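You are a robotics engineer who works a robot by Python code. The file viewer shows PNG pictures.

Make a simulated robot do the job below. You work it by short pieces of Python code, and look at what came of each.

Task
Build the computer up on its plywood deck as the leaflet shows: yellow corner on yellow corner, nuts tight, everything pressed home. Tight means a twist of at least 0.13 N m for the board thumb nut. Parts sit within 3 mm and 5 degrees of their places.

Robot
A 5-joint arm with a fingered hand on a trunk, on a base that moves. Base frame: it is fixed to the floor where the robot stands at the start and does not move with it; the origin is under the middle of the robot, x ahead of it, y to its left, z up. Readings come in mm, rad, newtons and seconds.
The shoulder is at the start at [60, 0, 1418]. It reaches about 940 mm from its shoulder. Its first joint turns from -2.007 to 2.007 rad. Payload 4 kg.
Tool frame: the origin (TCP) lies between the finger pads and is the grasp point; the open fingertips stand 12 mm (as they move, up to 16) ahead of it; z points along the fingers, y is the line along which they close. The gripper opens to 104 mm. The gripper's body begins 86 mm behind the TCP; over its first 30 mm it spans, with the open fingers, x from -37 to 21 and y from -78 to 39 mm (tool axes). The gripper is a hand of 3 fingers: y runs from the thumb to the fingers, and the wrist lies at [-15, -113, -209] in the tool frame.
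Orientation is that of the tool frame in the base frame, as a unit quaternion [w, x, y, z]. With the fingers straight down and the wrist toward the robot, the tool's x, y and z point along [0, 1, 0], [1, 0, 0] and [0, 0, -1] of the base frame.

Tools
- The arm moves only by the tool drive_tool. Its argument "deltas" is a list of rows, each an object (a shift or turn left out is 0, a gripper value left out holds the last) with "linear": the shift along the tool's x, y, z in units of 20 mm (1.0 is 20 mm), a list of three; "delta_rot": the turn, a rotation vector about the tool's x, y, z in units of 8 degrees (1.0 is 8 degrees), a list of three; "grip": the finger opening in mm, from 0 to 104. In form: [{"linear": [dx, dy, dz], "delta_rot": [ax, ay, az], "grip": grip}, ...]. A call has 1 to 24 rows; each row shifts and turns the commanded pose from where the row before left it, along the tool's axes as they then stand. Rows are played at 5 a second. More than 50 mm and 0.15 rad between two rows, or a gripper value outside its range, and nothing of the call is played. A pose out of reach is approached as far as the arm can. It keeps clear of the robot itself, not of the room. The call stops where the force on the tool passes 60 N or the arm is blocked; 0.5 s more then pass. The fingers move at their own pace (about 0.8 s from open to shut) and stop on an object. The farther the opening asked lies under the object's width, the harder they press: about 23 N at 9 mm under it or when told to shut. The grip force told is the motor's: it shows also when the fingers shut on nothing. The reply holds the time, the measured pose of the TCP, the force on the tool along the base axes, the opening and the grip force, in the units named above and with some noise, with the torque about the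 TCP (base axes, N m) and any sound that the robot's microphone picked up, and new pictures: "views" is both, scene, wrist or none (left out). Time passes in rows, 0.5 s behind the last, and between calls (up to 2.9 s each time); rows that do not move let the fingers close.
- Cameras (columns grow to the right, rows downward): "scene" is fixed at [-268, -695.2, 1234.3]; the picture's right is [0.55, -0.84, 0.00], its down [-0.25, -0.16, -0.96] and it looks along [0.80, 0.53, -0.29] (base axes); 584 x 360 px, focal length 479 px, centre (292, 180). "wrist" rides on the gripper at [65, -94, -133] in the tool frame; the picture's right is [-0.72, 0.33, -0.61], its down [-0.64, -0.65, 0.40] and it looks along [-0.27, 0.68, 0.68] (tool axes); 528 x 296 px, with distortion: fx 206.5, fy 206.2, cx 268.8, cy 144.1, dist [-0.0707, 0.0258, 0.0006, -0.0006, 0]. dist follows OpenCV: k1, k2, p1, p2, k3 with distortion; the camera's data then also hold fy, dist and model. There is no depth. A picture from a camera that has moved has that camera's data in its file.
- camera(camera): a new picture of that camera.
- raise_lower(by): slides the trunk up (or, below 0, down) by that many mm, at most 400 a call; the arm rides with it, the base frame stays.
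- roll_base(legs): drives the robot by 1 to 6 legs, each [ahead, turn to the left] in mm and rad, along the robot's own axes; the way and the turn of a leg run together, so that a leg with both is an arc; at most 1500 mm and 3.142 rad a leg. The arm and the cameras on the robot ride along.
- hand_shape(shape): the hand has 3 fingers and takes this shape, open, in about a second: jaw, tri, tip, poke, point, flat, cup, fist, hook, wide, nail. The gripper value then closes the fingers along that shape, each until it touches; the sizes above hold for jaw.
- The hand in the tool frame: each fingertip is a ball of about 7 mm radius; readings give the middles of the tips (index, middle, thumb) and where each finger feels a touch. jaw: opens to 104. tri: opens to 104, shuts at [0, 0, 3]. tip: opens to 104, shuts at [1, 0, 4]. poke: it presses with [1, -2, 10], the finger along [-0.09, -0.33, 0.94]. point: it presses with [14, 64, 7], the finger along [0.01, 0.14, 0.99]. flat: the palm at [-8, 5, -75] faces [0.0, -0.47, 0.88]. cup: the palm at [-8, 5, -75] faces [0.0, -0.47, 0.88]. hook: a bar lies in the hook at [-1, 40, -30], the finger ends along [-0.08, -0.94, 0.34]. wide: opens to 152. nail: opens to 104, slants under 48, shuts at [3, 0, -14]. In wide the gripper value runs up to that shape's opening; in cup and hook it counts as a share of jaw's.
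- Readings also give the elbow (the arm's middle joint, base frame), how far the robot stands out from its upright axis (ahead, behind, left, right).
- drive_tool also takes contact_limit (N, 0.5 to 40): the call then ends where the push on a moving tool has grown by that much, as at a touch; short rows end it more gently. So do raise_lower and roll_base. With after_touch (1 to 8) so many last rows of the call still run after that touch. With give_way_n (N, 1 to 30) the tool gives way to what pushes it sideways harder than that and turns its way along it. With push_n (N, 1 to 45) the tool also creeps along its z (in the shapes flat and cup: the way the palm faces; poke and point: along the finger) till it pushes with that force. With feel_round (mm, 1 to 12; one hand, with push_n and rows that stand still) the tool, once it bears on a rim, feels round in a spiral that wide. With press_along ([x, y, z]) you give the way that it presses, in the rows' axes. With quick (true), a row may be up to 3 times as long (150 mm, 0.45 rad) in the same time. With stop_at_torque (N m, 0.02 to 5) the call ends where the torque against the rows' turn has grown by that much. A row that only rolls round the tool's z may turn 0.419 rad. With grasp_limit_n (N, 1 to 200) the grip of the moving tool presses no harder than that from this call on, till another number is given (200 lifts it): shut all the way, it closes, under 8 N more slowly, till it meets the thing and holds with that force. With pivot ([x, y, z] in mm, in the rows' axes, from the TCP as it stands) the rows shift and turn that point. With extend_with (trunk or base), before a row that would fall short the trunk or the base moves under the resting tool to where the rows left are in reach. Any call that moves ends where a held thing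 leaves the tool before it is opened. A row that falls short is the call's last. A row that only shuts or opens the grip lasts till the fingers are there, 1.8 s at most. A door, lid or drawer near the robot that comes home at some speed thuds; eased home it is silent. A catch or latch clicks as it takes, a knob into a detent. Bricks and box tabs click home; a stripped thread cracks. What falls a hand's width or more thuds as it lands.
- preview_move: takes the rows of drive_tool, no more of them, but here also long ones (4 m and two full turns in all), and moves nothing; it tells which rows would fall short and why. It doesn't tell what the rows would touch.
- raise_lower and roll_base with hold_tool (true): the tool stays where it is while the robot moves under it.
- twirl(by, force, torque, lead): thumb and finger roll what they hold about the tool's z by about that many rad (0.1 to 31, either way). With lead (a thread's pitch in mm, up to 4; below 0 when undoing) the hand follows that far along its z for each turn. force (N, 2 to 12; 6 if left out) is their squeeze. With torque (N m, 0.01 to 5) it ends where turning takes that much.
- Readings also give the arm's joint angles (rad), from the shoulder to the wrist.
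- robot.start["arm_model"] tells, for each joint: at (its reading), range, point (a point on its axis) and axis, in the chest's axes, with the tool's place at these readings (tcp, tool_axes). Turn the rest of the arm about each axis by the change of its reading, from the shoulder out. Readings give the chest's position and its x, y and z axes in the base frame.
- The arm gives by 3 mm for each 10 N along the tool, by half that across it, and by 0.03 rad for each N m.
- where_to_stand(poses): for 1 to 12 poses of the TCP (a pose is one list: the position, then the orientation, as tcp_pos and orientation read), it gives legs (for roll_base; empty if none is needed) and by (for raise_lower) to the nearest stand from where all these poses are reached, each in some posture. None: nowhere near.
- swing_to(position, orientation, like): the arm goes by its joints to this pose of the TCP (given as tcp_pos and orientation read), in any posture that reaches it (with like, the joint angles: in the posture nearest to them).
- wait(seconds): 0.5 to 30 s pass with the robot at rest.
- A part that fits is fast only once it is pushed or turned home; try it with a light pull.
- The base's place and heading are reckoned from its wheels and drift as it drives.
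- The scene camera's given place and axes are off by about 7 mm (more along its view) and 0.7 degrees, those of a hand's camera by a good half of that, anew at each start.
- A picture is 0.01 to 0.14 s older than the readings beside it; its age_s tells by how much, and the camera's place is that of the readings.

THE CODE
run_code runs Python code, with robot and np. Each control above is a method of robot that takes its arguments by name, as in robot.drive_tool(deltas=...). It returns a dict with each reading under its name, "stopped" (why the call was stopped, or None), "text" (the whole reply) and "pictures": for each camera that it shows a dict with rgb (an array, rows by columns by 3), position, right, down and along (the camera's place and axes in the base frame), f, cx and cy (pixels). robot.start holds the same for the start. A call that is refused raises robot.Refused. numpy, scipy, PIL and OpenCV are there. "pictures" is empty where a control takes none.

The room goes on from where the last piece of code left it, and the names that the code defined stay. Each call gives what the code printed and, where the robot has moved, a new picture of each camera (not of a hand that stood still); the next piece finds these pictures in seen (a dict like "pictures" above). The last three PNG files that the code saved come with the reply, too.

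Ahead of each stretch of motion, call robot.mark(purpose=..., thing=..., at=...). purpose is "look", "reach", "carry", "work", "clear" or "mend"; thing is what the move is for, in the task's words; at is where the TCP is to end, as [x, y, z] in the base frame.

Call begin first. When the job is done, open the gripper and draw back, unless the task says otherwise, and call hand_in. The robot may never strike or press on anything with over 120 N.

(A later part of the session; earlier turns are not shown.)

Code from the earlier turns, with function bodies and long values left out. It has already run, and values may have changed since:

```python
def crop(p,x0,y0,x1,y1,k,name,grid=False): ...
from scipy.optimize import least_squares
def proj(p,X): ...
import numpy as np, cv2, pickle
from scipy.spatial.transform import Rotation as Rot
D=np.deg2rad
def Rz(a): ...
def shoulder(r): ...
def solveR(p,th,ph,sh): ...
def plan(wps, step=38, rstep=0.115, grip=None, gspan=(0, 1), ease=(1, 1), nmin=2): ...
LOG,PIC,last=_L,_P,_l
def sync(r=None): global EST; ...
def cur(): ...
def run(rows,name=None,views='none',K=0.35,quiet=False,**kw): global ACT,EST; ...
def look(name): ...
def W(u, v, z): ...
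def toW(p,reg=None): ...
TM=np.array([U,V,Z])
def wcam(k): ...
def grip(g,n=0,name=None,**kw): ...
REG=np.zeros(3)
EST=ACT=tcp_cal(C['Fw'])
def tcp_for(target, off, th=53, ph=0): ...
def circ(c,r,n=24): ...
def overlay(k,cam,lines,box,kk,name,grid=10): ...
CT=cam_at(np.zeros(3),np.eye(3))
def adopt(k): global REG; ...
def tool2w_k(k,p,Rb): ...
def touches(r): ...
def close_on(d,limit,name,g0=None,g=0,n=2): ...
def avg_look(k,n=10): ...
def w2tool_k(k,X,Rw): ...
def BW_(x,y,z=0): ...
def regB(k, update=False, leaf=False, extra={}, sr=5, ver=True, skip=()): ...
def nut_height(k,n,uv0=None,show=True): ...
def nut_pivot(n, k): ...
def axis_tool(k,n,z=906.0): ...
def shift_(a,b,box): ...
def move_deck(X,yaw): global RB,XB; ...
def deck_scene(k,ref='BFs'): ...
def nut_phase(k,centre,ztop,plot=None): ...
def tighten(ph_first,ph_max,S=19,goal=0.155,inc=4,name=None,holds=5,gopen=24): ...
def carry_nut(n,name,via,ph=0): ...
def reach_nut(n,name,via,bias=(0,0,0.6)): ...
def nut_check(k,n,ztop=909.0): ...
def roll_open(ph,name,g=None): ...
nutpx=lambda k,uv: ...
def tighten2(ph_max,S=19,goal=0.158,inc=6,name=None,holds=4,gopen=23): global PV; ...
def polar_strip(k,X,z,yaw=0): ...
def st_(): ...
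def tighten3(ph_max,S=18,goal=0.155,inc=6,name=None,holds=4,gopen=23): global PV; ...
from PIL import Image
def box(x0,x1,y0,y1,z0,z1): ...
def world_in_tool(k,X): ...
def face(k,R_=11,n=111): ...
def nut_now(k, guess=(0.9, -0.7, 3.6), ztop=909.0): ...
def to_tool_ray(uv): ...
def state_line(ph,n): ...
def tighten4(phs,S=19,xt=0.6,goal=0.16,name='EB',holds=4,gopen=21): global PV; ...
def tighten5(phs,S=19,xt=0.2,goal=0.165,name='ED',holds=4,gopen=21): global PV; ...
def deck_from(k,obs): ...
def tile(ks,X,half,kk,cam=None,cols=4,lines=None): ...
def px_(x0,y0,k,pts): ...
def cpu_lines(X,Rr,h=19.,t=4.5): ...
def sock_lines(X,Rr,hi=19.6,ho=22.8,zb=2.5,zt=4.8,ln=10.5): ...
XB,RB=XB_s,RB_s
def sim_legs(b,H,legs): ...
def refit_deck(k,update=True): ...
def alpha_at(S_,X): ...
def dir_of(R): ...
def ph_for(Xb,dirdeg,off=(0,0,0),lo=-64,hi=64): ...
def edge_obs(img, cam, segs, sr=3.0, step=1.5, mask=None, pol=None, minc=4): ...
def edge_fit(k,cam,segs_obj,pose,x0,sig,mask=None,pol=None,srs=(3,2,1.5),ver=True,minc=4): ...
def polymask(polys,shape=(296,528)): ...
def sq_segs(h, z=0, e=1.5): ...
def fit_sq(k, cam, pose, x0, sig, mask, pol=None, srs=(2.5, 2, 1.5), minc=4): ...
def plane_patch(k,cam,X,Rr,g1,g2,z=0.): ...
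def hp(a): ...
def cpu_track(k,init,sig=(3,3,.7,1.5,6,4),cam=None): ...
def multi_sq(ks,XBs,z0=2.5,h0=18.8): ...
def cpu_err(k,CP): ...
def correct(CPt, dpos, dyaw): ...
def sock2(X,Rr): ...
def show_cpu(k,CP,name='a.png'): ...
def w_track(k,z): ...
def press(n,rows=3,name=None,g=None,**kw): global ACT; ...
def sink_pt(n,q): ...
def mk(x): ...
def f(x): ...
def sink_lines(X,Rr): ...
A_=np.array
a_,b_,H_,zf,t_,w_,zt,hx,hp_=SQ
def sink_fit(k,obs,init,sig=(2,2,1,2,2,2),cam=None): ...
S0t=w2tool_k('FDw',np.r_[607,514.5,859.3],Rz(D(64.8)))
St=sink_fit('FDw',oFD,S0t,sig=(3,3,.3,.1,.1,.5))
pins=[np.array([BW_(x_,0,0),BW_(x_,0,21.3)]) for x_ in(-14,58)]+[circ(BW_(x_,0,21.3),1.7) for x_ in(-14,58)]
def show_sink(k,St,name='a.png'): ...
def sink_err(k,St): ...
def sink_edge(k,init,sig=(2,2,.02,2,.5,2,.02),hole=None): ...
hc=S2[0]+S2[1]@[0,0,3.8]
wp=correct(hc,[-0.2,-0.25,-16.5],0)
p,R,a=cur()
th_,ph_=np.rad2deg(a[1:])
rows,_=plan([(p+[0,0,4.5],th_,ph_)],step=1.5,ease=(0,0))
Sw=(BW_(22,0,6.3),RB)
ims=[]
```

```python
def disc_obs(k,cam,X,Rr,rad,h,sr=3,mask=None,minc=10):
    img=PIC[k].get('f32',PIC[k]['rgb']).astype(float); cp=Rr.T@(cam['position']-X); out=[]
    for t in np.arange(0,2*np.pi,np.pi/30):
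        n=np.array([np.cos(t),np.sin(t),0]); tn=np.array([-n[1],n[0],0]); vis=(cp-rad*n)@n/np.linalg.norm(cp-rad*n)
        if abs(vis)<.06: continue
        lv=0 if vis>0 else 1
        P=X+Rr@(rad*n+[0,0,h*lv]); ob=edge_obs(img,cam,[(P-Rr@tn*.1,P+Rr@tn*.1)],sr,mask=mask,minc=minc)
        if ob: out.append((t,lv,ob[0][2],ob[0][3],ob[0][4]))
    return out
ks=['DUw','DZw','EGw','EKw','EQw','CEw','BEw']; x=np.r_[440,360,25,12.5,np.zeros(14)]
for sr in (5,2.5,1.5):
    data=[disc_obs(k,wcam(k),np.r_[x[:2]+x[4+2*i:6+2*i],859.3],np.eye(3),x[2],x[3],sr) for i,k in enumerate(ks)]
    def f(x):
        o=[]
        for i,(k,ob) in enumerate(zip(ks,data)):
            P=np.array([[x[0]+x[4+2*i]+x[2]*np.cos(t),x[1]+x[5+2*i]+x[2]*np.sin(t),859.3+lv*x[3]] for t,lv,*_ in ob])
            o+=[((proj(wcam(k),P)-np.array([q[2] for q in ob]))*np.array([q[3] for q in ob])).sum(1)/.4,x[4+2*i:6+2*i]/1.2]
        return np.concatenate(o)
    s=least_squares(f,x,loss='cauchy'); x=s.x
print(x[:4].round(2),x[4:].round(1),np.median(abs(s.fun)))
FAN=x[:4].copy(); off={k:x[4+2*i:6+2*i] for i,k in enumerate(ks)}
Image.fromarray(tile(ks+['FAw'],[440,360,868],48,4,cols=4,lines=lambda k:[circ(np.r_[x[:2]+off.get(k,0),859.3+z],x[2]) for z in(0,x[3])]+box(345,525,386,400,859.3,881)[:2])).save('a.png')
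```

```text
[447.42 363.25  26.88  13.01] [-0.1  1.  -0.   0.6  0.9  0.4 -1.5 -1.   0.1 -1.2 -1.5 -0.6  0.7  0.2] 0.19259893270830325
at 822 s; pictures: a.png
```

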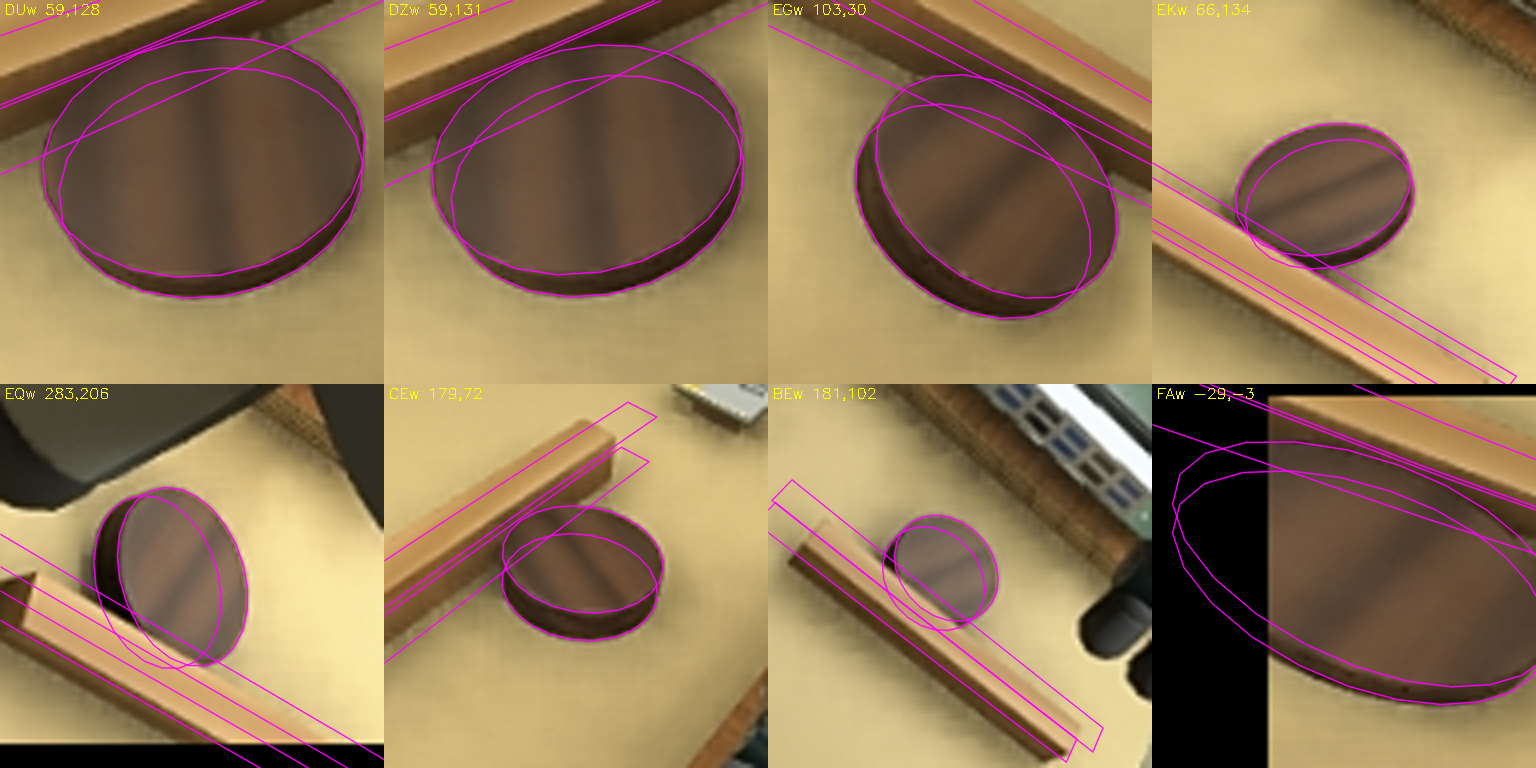

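```python
adopt('FIw')
p,R,a=cur(); th_,ph_=np.rad2deg(a[1:])
robot.mark(purpose='clear',thing='heat sink',at=[float(x) for x in p+[0,0,35]])
grip(70,0,None,quiet=True)
OFFF=np.array([0,-0.8,3.6]); Xf=W(447.4,363.3,859.3+9.4); tg=tcp_for(Xf,OFFF,53,0)
robot.mark(purpose='reach',thing='fan',at=[float(x) for x in tg])
rows,poses=plan([(p+[0,0,26],th_,ph_),(W(460,260,985),52,-14),(tg+[0,0,70]+.05*np.r_[(p-tg)[:2],0],53,-2),(tg+[0,0,30],53,0)],step=32)
run(rows+[dict()],'FJ')
avg_look('FJw')
def disc_fit(k,cam,pose,x0,sig,mask=None,srs=(4,2,1.5),ver=True,minc=10):
    x=np.array(x0,float); x0=x.copy()
    for sr in srs:
        ob=disc_obs(k,cam,*pose(x),FAN[2],FAN[3],sr,mask,minc)
        Pm=np.array([[FAN[2]*np.cos(t),FAN[2]*np.sin(t),lv*FAN[3]] for t,lv,*_ in ob]); U_=np.array([q[2] for q in ob]); N_=np.array([q[3] for q in ob])
        def f(x): X,Rr=pose(x); return np.r_[((proj(cam,X+Pm@Rr.T)-U_)*N_).sum(1)/.3,(x-x0)/np.array(sig)]
        s=least_squares(f,x,loss='cauchy'); x=s.x
    if ver: print(k,'disc',x.round(2),len(ob),(abs(s.fun[:len(ob)])<1.5).sum(),np.median(abs(s.fun[:len(ob)])*.3).round(2))
    return x
def disc_lines(X,Rr): return [X+circ(np.array([0,0,z]),FAN[2])@Rr.T for z in(0,FAN[3])]
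x=disc_fit('FJw',wcam('FJw'),lambda x:(np.r_[x,859.3],np.eye(3)),FAN[:2],[4,4])
overlay('FJw',wcam('FJw'),disc_lines(np.r_[x,859.3],np.eye(3)),(180,130,310,250),7,'a.png')
```

```text
tcp [468.7 155.4 956.2] dz 0.6
t 825.3 az,th,ph [-2.3 52.9 -0.4] F [-0.3 -0.4 -0.2] M [ 0.026 -0.011 -0.02 ] gap 69.9 gf 0.0 
   | stops so far: 3
   rows 12 est [448.  363.  902.1] meas-cmd [-0.6 -0.8 -0.6] [-0.17 -0.16  0.25] tips [[0.1, 42.2, 4.1], [-9.7, -3.8, -47.3], [-0.1, -42.3, 2.9]]
FJw disc [446.52 364.02] 42 42 0.13
at 825 s; pictures: scene, wrist, a.png
```

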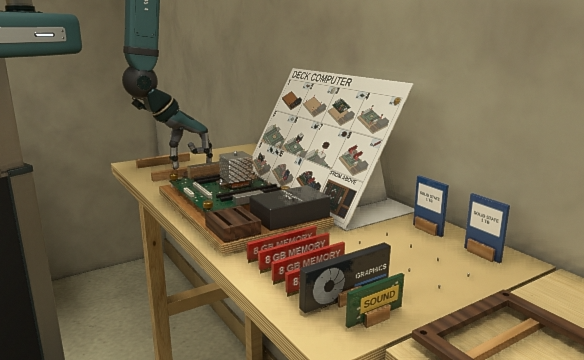

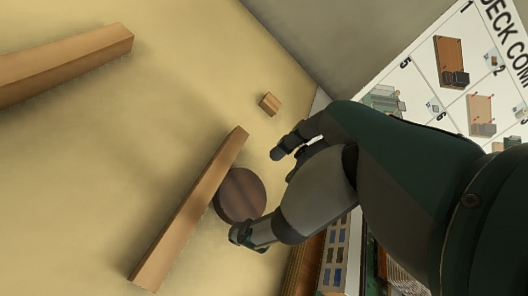

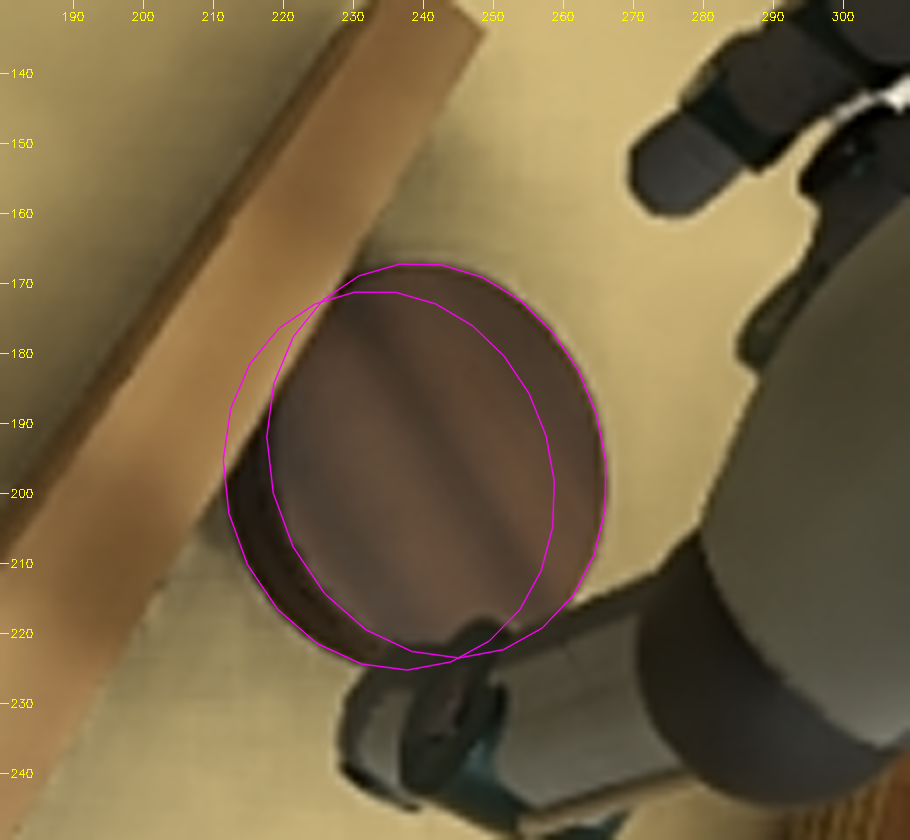

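```python
p,R,a=cur(); Xf=p+R@world_in_tool('FJw',np.r_[x,868.7]); Xf[2]=868.7; tg=tcp_for(Xf,OFFF,53,0)
rows,_=plan([(tg,53,0)],step=10,grip=64,gspan=(0,.6)); run(rows,'FK',contact_limit=3)
if last['stopped']: sync(); ACT=EST; look('FK')
avg_look('FKw'); x=disc_fit('FKw',wcam('FKw'),lambda x:(np.r_[x,859.3],np.eye(3)),x,[4,4]); print(w2tool_k('FKw',np.r_[x,868.7],np.eye(3))[0])
overlay('FKw',wcam('FKw'),disc_lines(np.r_[x,859.3],np.eye(3)),(190,130,320,250),7,'a.png')
```

```text
t 826.9 az,th,ph [-2.1 52.8 -0.2] F [ 0.1 -0.9 -0.2] M [-0.033 -0.025  0.03 ] gap 64.6 gf 0.0 
   | stops so far: 3
   rows 5 est [447.4 364.  872.5] meas-cmd [0.3 0.  0.6] [-0.12 -0.21  0.25] tips [[0.3, 39.2, 4.0], [-9.7, -3.8, -47.3], [0.6, -40.3, 2.4]]
FKw disc [445.56 363.91] 28 26 0.14
[-0.16  -1.867  3.796]
at 827 s; pictures: scene, wrist, a.png
```

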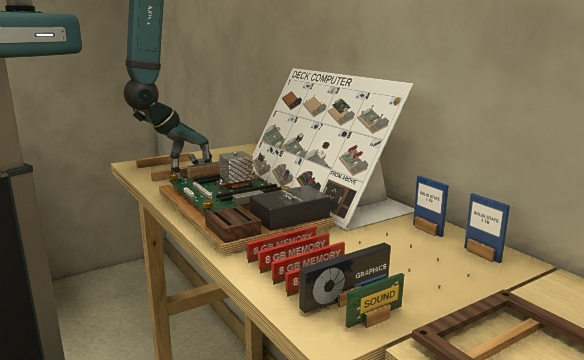

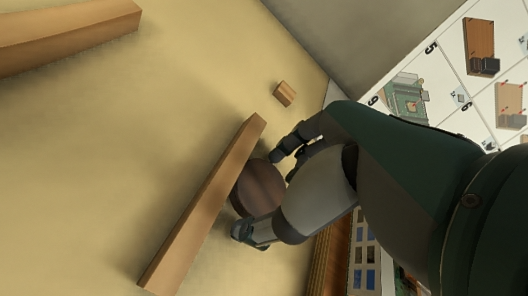

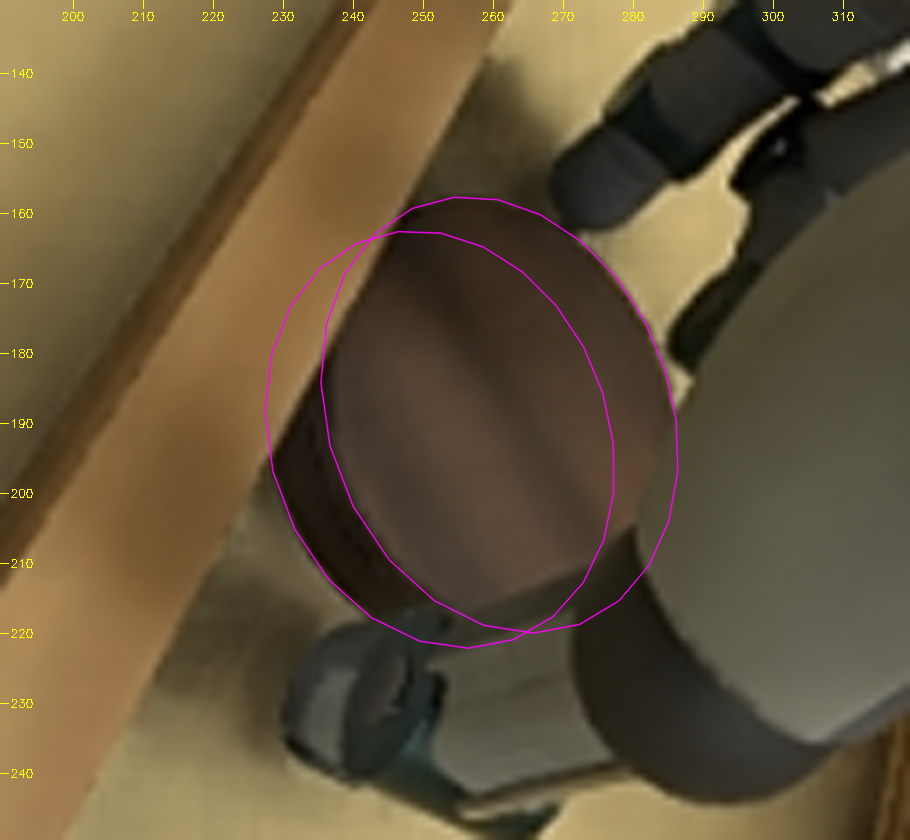

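```python
r=close_on([0,-0.3,-0.0],8,'FL',n=1); print(touches(last))
avg_look('FLw'); x=disc_fit('FLw',wcam('FLw'),lambda x:(np.r_[x,859.3],np.eye(3)),x,[4,4]); Ft=w2tool_k('FLw',np.r_[x,859.3],np.eye(3)); print(Ft[0])
ok=touches(last)[0] is not None and touches(last)[2] is not None
if ok:
    p,R,a=cur(); tg=tcp_for(W(*BW_(22,0,6.3+68.9+12)),Ft[0],53,0)
    robot.mark(purpose='carry',thing='fan',at=[float(q) for q in tg-[0,0,20]])
    rows,poses=plan([(p+[0,0,30],53,0),(W(450,335,965),53,0),(W(460,235,1010),53,0),(tg,53,0)],step=30)
    print(np.round([toW(q[0]) for q in poses]))
    run(rows+[dict()],'FM'); avg_look('FMw'); regB('FMw'); print(touches(last))
    overlay('FMw',wcam('FMw'),disc_lines(*tool2w_k('FMw',*Ft))+[(l,1) for l in sink_lines(*Sw)],(170,130,310,260),7,'a.png')
```

```text
t 828.3 az,th,ph [-2.1 52.9  0.2] F [-0.2  0.1  0.2] M [ 0.028  0.012 -0.02 ] gap 46.6 gf 8.2 
   | mean force: [0.11, 0.06, -0.07]
   | touch: [[0.5, 24.3, 2.0], -, [-0.7, -28.0, 3.3]]
   | stops so far: 3
   rows 3 est [447.4 363.9 872.5] meas-cmd [ 0.7 -0.3 -0.1] [ 0.13 -0.14 -0.01] tips [[0.0, 29.7, 3.8], [-9.3, -4.2, -50.3], [0.1, -32.9, 3.1]]
[[0.5, 24.3, 2.0], None, [-0.7, -28.0, 3.3]]
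FLw disc [448.62 361.65] 18 15 0.25
[-2.202  1.318 13.157]
[[ 447.  364.  885.]
 [ 447.  363.  913.]
 [ 448.  353.  939.]
 [ 450.  338.  962.]
 [ 452.  317.  980.]
 [ 454.  293.  994.]
 [ 457.  268. 1004.]
 [ 459.  240. 1010.]
 [ 462.  213. 1009.]
 [ 464.  185. 1005.]
 [ 466.  165.  999.]
 [ 466.  156.  995.]]
t 831.1 az,th,ph [-26.5  53.4   0.5] F [-0.2 -0.1  0.3] M [-0.012  0.028 -0.01 ] gap 46.3 gf 7.9 
   | touch: [[0.0, 25.3, 2.0], -, [-0.9, -27.1, 3.2]]
   | stops so far: 3
   rows 13 est [466.1 157.1 995.5] meas-cmd [-1.   1.9  1.5] [ 0.37  0.08 -0.13] tips [[0.1, 27.4, 4.5], [-9.8, -2.4, -57.9], [0.1, -32.9, 3.1]]
regB 14 of 14 reg FMw leaf 0 drift [0. 0.] -0.0 extra [ 0.51 -0.3  -0.58] [-0.2 -0.1 -0.1] rms 0.17    tcp [465.2 157.3 995.5] shoulder [  17.4  364.8 1357.7] H -68.46
[[0.0, 25.3, 2.0], None, [-0.9, -27.1, 3.2]]
at 831 s; pictures: scene, wrist, a.png
```

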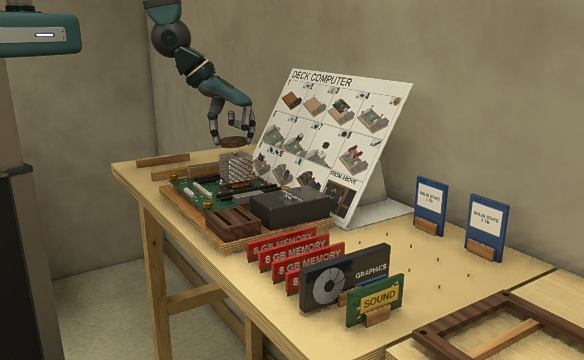

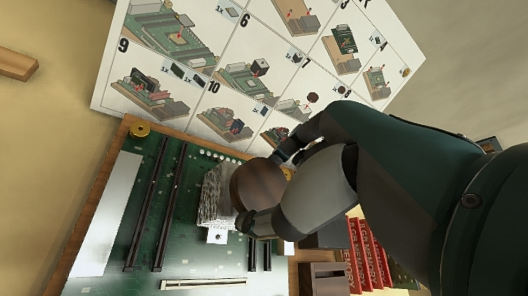

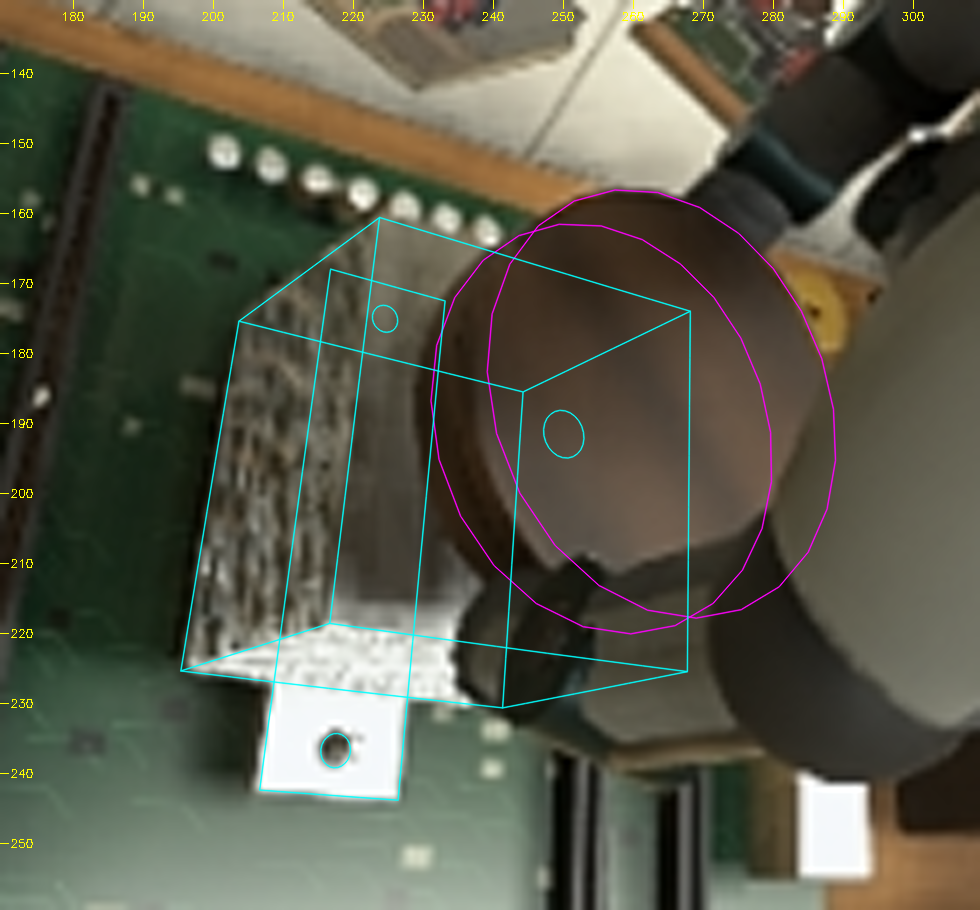

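```python
mF=polymask([[(232,222),(236,214),(244,209),(253,207),(262,210),(278,203),(282,190),(288,178),(310,160),(320,260),(230,260)],[(266,161),(272,150),(290,140),(290,160),(279,168)],[(225,212),(240,212),(240,225),(225,225)]])
R0=Ft[1]
def fpose(x):
    Rr=Rot.from_rotvec([D(x[3]),D(x[4]),0]).as_matrix()@R0; return np.array([x[0],x[1],3.8+x[2]])-Rr@[0,0,9.4],Rr
for k in ('FKw','FLw','FMw'):
    xf=disc_fit(k,CT,fpose,[-.1,-1.6,0,0,0],[2,2,.1,.7,3],mF if k!='FKw' else None,srs=(2.5,2,1.5),minc=5)
Ft=fpose(xf)
def fan_err(k,Ft):
    X,Rr=tool2w_k(k,*Ft); e=RB.T@(X-XB)-[22,0,6.3+68.9]; n=RB.T@Rr[:,2]; print('fan bottom rel pin top',e.round(2),'normal',np.rad2deg(n[:2]).round(2)); return e
fan_err('FMw',Ft)
overlay('FMw',CT,disc_lines(*Ft),(215,145,300,230),11,'a.png')
```

```text
FKw disc [-0.18 -1.84  0.01  0.24  0.38] 30 29 0.09
FLw disc [-1.01 -0.61 -0.   -7.36  3.02] 16 16 0.06
FMw disc [-0.93 -0.39 -0.01 -6.36 -0.4 ] 26 25 0.09
fan bottom rel pin top [-1.42  2.2  13.38] normal [-5.5   2.96]
at 831 s; pictures: a.png
```

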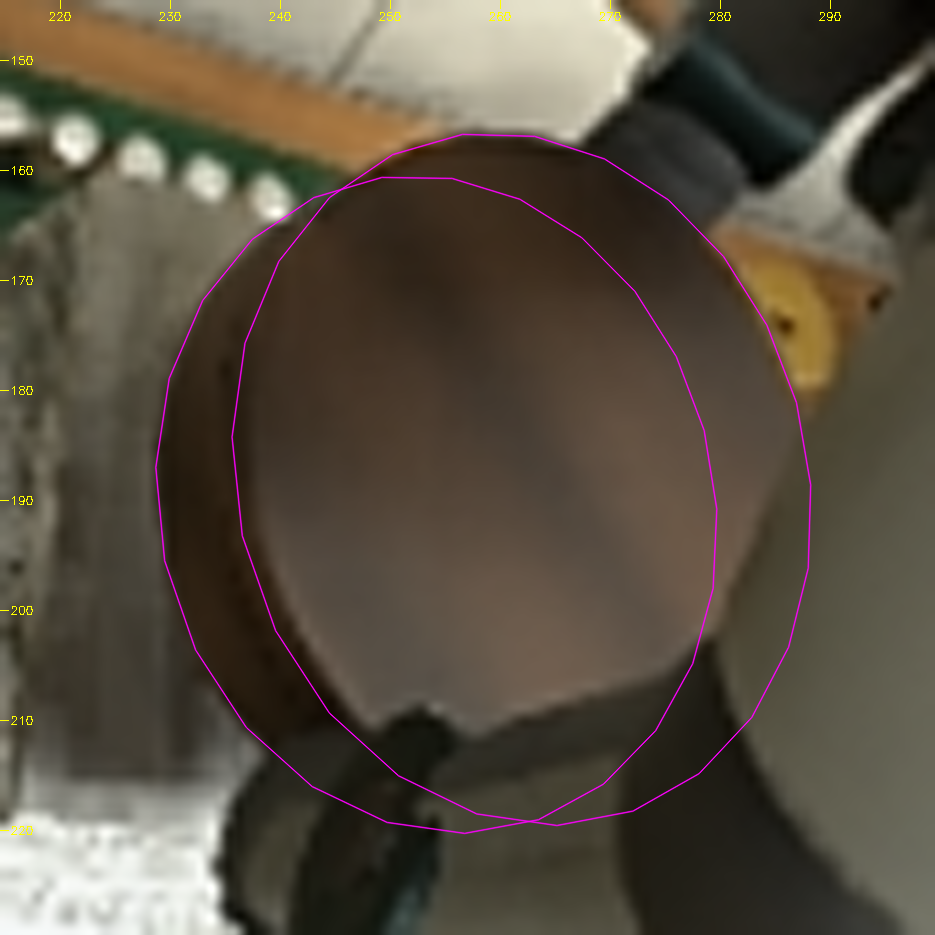

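```python
def disc_fit2(k,x0,sig,mask,srs=(2.5,2,1.5),minc=5):
    img=PIC[k].get('f32',PIC[k]['rgb']).astype(float); x=np.array(x0,float); x0=x.copy()
    for sr in srs:
        X,Rr=fpose(x); ob=disc_obs(k,CT,X,Rr,FAN[2],FAN[3],sr,mask,minc)
        for t,lv,*_ in list(ob):
            if lv==0:
                n=np.array([np.cos(t),np.sin(t),0]); tn=np.array([-n[1],n[0],0]); P=X+Rr@(FAN[2]*n+[0,0,FAN[3]])
                if np.linalg.norm(proj(CT,P)-proj(CT,X+Rr@(FAN[2]*n)))<3: continue
                o=edge_obs(img,CT,[(P-Rr@tn*.1,P+Rr@tn*.1)],sr,mask=mask,minc=minc)
                if o: ob.append((t,1,o[0][2],o[0][3],o[0][4]))
        Pm=np.array([[FAN[2]*np.cos(t),FAN[2]*np.sin(t),lv*FAN[3]] for t,lv,*_ in ob]); U_=np.array([q[2] for q in ob]); N_=np.array([q[3] for q in ob])
        def f(x): X,Rr=fpose(x); return np.r_[((proj(CT,X+Pm@Rr.T)-U_)*N_).sum(1)/.3,(x-x0)/np.array(sig)]
        s=least_squares(f,x,loss='soft_l1'); x=s.x
    print(k,x.round(2),len(ob),np.median(abs(s.fun[:len(ob)])*.3).round(2)); return x
for k in ('FKw','FLw','FMw'): xf=disc_fit2(k,[-.3,-1.4,0,0,0],[3,3,3,6,6],mF if k!='FKw' else None)
acc=[robot.camera(camera='scene')['pictures']['scene']['rgb'].astype(float) for i in range(8)]
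PIC['FMs']['f32']=np.mean(acc,0); PIC['FMs']['rgb']=PIC['FMs']['f32'].astype(np.uint8)
cs=wcam('CBs'); Xw,Rw=tool2w_k('FMw',*Ft)
crop(PIC['FMs'],210,120,265,165,20,'b.png')
ims=[cv2.resize(np.clip(PIC[k]['f32'][145:232,215:300]*1.9,0,255).astype(np.uint8),None,fx=6,fy=6,interpolation=cv2.INTER_CUBIC) for k in ('FKw','FLw','FMw')]
Image.fromarray(np.hstack(ims)).save('a.png')
```

```text
FKw [-0.2  -1.73  0.13  0.65  0.44] 39 0.12
FLw [-0.18 -2.2  -2.76 -3.47  2.2 ] 22 0.11
FMw [ 0.73 -4.6  -6.5  -0.62  0.46] 36 0.1
at 831 s; pictures: b.png, a.png
```

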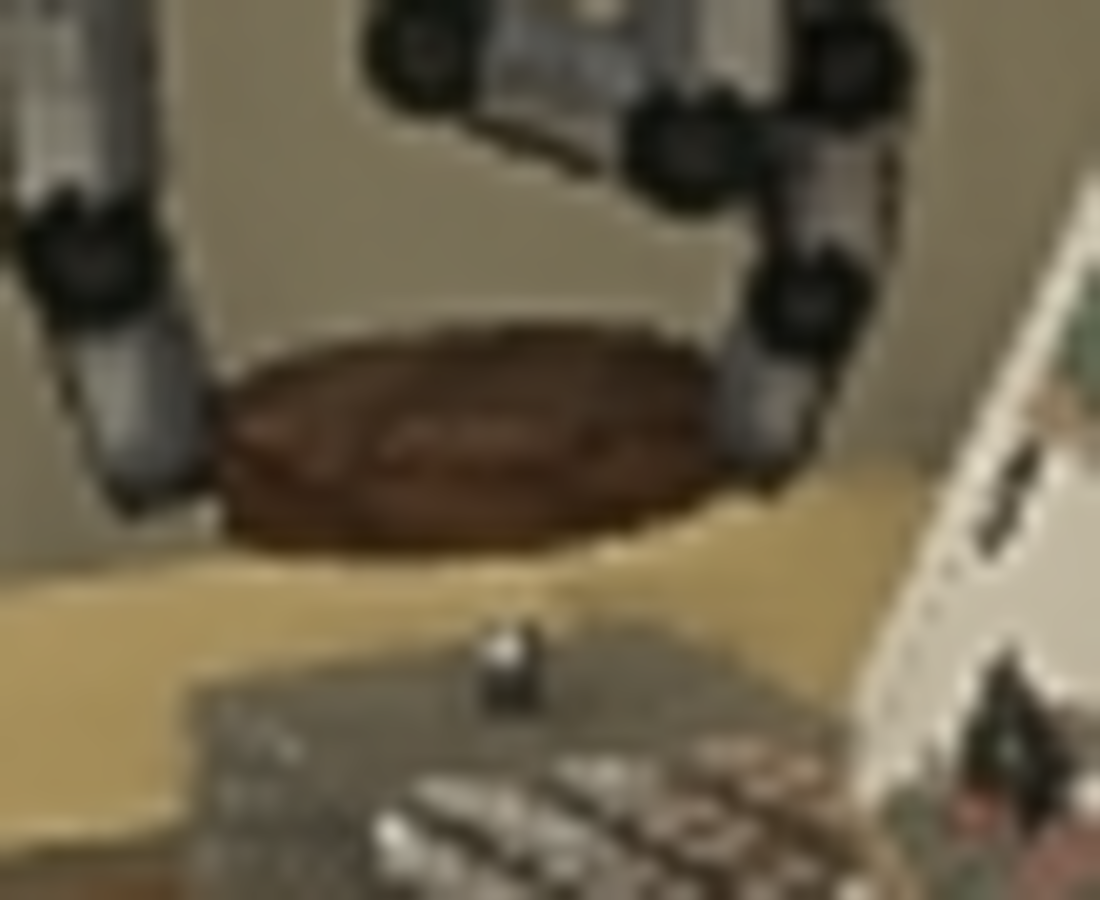

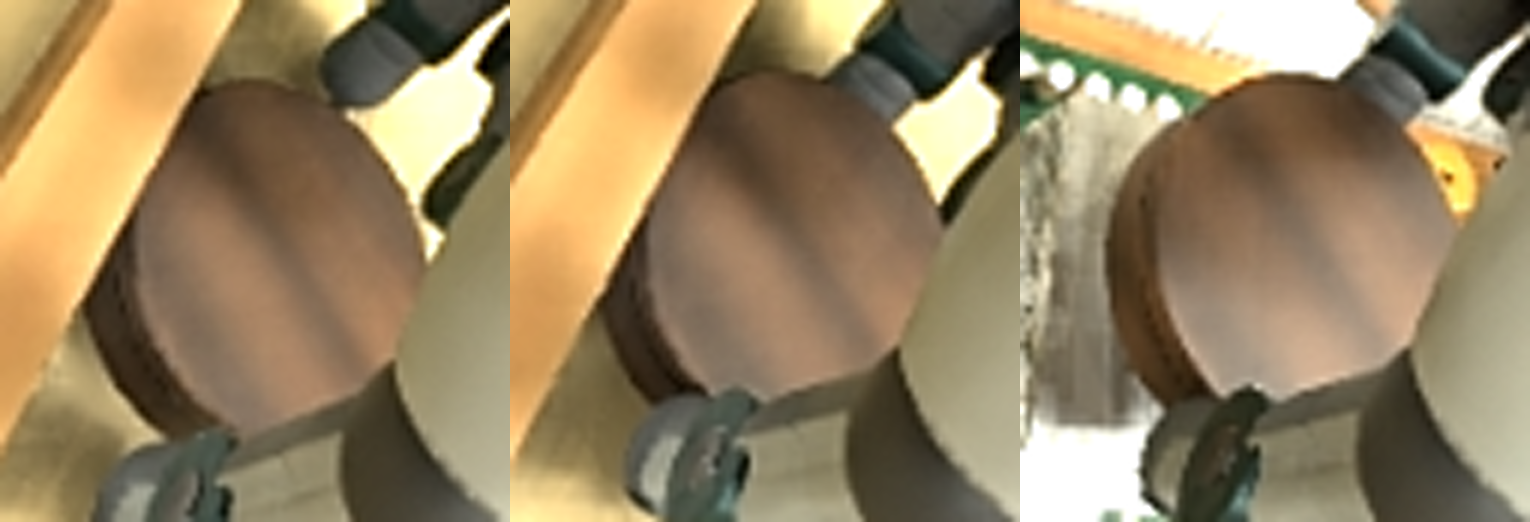

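```python
cs0=dict(wcam('CBs')); 
def shifted(c,d): c=dict(c); c['cx']=c['cx']+d[0]; c['cy']=c['cy']+d[1]; return c
Pp=BW_(22,0,6.3+68.9); print(proj(cs0,Pp))
SS=[(A_([-a_,b_,H_]),A_([a_-30,b_,H_])),(A_([-a_,b_,H_-2]),A_([-a_,b_,H_-20])),(A_([a_,b_-3,H_]),A_([a_,-b_+20,H_]))]
obs_pin=np.array(px_(210,120,20,[(508,640)]))[0]; print(obs_pin)
dS=obs_pin-proj(cs0,Pp); cs1=shifted(cs0,dS)
def toWk(x): return tool2w_k('FMw',*fpose(x))
x=np.array([-.2,-2.2,-3,-3,0.]); x0=np.array([0,-2,-2,0,0.]); sig=np.array([1,.7,3,5,5])
mS=polymask([[(205,120),(221,120),(221,150),(205,150)],[(245,120),(265,120),(265,150),(245,150)]],(360,584))
for sr in (2,1.5,1.5):
    o1=disc_obs('FMw',CT,*fpose(x),FAN[2],FAN[3],sr,mF,5); o2=disc_obs('FMs',cs1,*toWk(x),FAN[2],FAN[3],sr,mS,8)
    def rs(ob,cam,X,Rr): 
        Pm=np.array([[FAN[2]*np.cos(t),FAN[2]*np.sin(t),lv*FAN[3]] for t,lv,*_ in ob]); return ((proj(cam,X+Pm@Rr.T)-np.array([q[2] for q in ob]))*np.array([q[3] for q in ob])).sum(1)
    s=least_squares(lambda x:np.r_[rs(o1,CT,*fpose(x))/.4,rs(o2,cs1,*toWk(x))/.6,(x-x0)/sig],x,loss='soft_l1'); x=s.x
print(x.round(2),len(o1),len(o2),np.median(abs(s.fun)))
Ft=fpose(x); e=fan_err('FMw',Ft); xf=x
overlay('FMs',cs1,disc_lines(*toWk(x))+[(l,1) for l in sink_lines(*Sw)],(210,120,265,175),17,'b.png')
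overlay('FMw',CT,disc_lines(*Ft),(215,145,300,230),11,'a.png')
```

```text
[234.844 151.727]
[234.925 151.525]
[-0.48 -1.48 -1.72 -4.12 -0.14] 27 44 0.22920109249215886
fan bottom rel pin top [-2.54  3.26 15.05] normal [-3.59  1.78]
at 831 s; pictures: b.png, a.png
```

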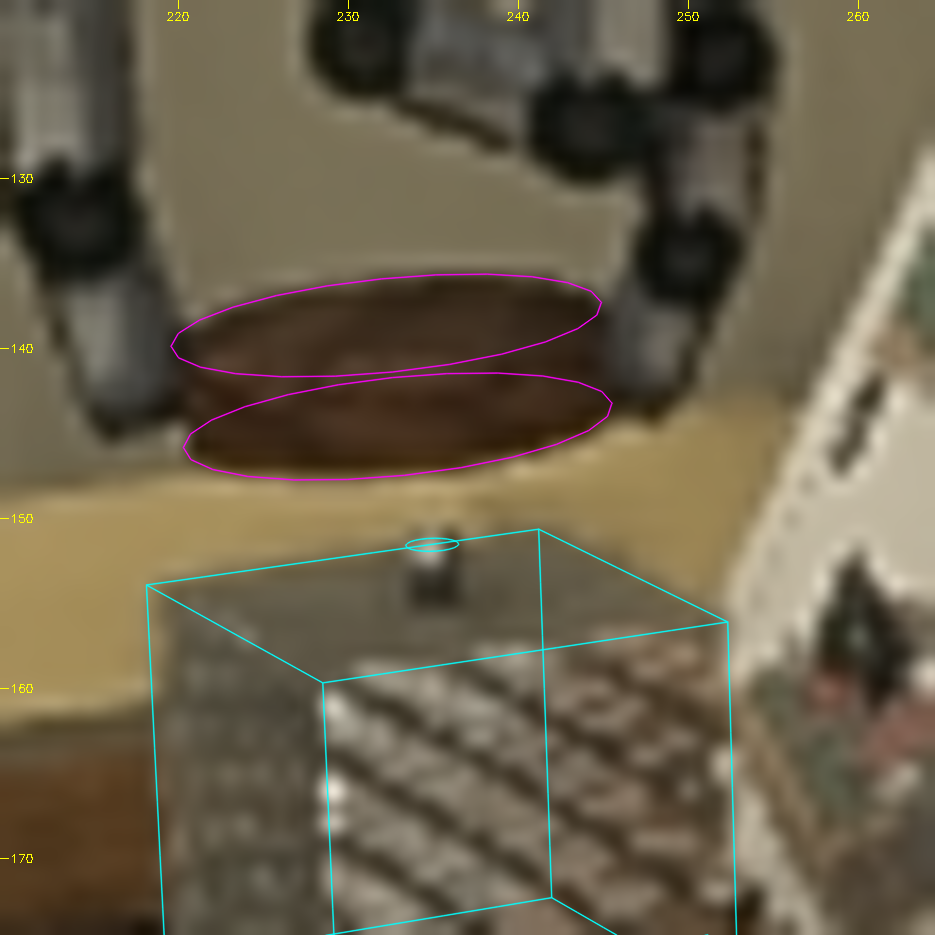

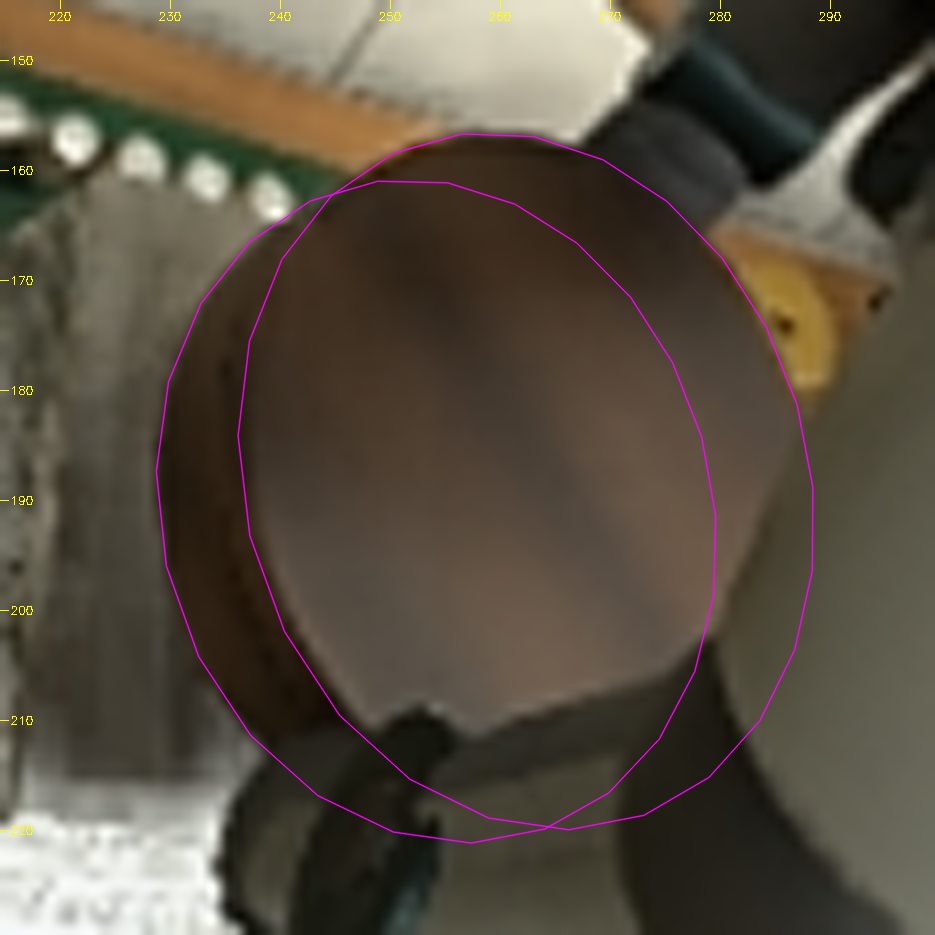

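```python
p,R,a=cur(); Xh=p+R@Ft[0]+Rz(REG[2])@TM.T@RB@np.array([-e[0],-e[1],3-e[2]])
def f(q):
    pp=tcp_for(Xh,Ft[0],q[0],q[1]); Rr,_=solveR(pp,D(q[0]),D(q[1]),shoulder(last)); return (Rr@Ft[1][:,2])[:2]
s=least_squares(f,[53,0]); th_,ph_=s.x; print(s.x)
rows,_=plan([(tcp_for(Xh,Ft[0],th_,ph_),th_,ph_)],step=5,rstep=.03); run(rows+[dict()],'FN',contact_limit=3)
avg_look('FNw'); regB('FNw')
xf2=disc_fit('FNw',CT,fpose,xf,[.7,.5,.3,1,2],mF,srs=(2,1.5),minc=5); Ft=fpose(xf2); e=fan_err('FNw',Ft)
acc=[robot.camera(camera='scene')['pictures']['scene']['rgb'].astype(float) for i in range(6)]
PIC['FNs']['f32']=np.mean(acc,0); PIC['FNs']['rgb']=PIC['FNs']['f32'].astype(np.uint8)
overlay('FNs',cs1,disc_lines(*tool2w_k('FNw',*Ft)),(210,125,265,170),17,'b.png')
overlay('FNw',wcam('FNw'),disc_lines(*tool2w_k('FNw',*Ft))+[(l,1) for l in sink_lines(*Sw)],(180,130,310,260),7,'a.png')
```

```text
[57.046  0.32 ]
t 832.5 az,th,ph [-26.9  56.6   0.2] F [-0.9  0.4 -0.1] M [-0.009 -0.004  0.01 ] gap 45.9 gf 7.9 
   | touch: [[0.3, 25.4, 2.1], -, [0.4, -27.8, 3.2]]
   | stops so far: 3
   rows 6 est [469.2 153.3 983.4] meas-cmd [-0.3 -0.3  0.3] [-0.21 -0.35  0.04] tips [[0.1, 27.4, 4.5], [-9.8, -2.4, -57.9], [1.1, -33.6, 3.6]]
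regB 12 of 12 reg FNw leaf 0 drift [-0. -0.] 0.0 extra [ 0.25 -0.15 -0.31] [-0.1 -0.1 -0.1] rms 0.19    tcp [468.7 151.8 983.4] shoulder [  17.3  364.8 1357.7] H -68.46
FNw disc [ 0.01 -1.44 -1.75 -4.57 -0.69] 20 19 0.15
fan bottom rel pin top [ 0.78 -1.47  2.74] normal [-0.26  0.74]
at 833 s; pictures: scene, wrist, b.png, a.png
```

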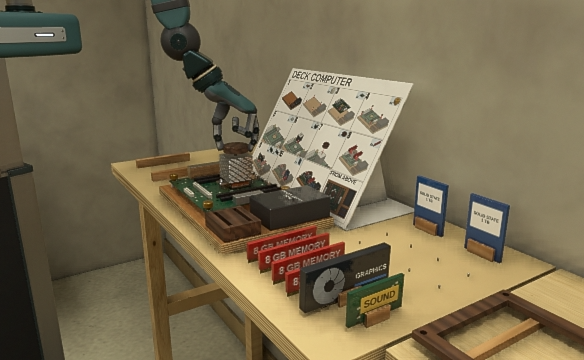

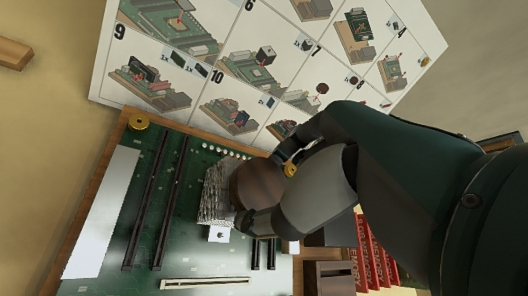

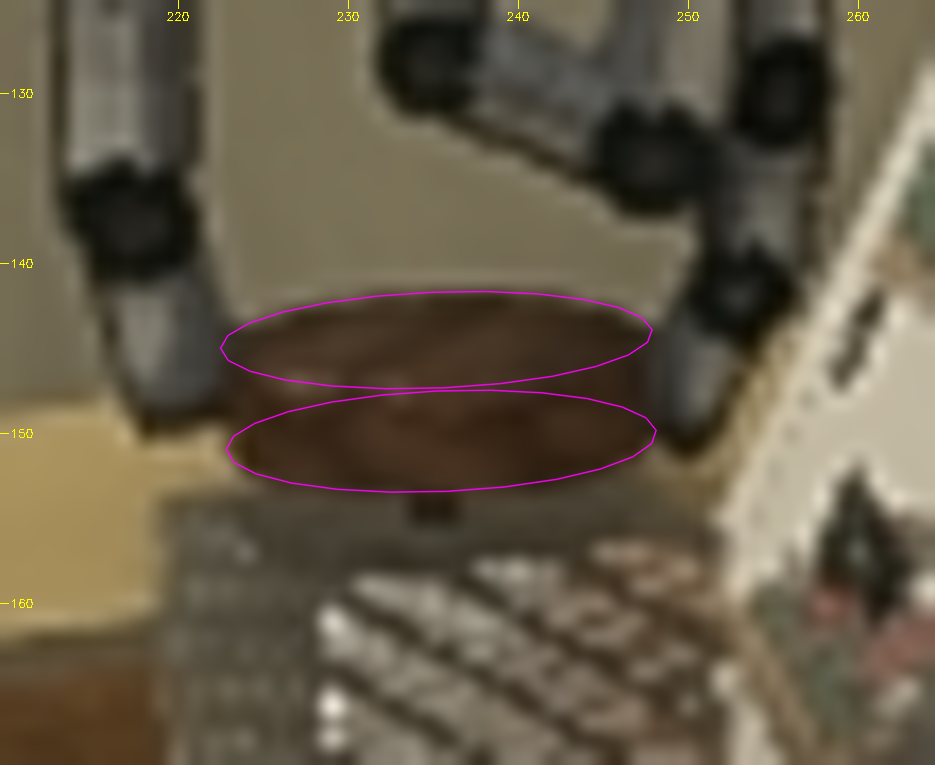

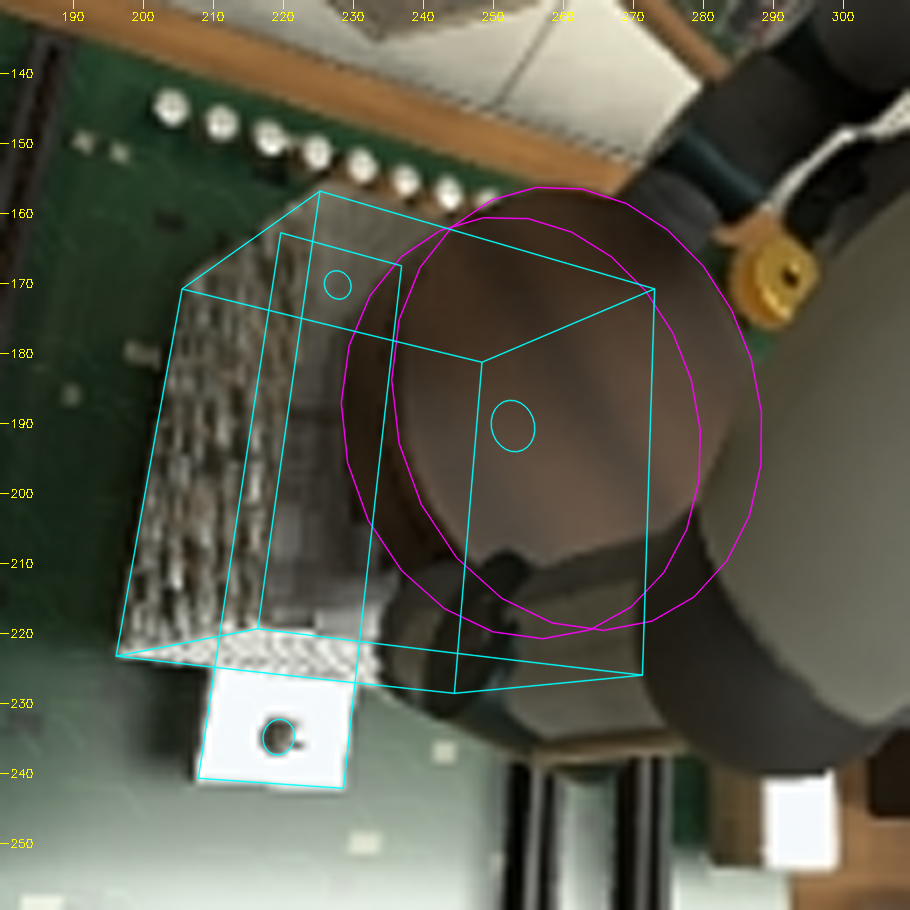

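```python
def shift_wp(dpos):
    p,R,a=cur(); return (p+Rz(REG[2])@TM.T@RB@np.array(dpos,float),np.rad2deg(a[1]),np.rad2deg(a[2]))
r1,_=plan([shift_wp([-0.6,1.6,-0.5]),shift_wp([-0.6,1.6,-2.5]),shift_wp([-0.6,1.6,-12])],step=1.7,ease=(0,0))
run(r1,'FO',contact_limit=4)
sync(); ACT=EST; look('FO'); avg_look('FOw'); regB('FOw'); print(touches(last))
xf2=disc_fit('FOw',CT,fpose,xf2,[.7,.5,1,2,2],mF,srs=(2.5,1.5),minc=5); Ft=fpose(xf2); e=fan_err('FOw',Ft)
def avg_scene(k,n=6):
    PIC[k]['f32']=np.mean([robot.camera(camera='scene')['pictures']['scene']['rgb'].astype(float) for i in range(n)],0); PIC[k]['rgb']=PIC[k]['f32'].astype(np.uint8)
avg_scene('FOs'); overlay('FOs',cs1,disc_lines(BW_(22,0,68),RB),(210,125,265,170),17,'b.png')
```

```text
t 834.5 az,th,ph [-26.6  56.6   0.3] F [-0.7 -0.9  0.5] M [-0.029 -0.034 -0.01 ] gap 45.9 gf 8.5 STOP
   | touch: [[-0.7, 25.7, 3.2], -, [-0.5, -28.2, 3.2]]
   | stops so far: 3
   | stopped in row 7: the force on the tool changed by as much as was asked; the commanded pose now lies on the row's line, as far along as the tool got
   rows 8 est [469.5 154.3 976.5] meas-cmd [ 0.9 -0.6  5. ] [-0.1  -0.35 -0.08] tips [[0.1, 27.4, 4.5], [-9.8, -2.4, -57.9], [-1.0, -33.9, 2.3]]
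regB 13 of 14 reg FOw leaf 0 drift [-0.2 -0.4] 0.04 extra [ 0.36 -0.21 -0.46] [-0.2 -0.4  0. ] rms 0.15    tcp [469.  153.8 976.4] shoulder [  17.2  364.8 1357.7] H -68.46
[[-0.7, 25.7, 3.2], None, [-0.5, -28.2, 3.2]]
FOw disc [-0.37 -1.65 -1.64 -5.98 -0.24] 22 21 0.13
fan bottom rel pin top [ 0.95  0.22 -4.15] normal [-2.08  1.05]
at 834 s; pictures: scene, wrist, b.png
```

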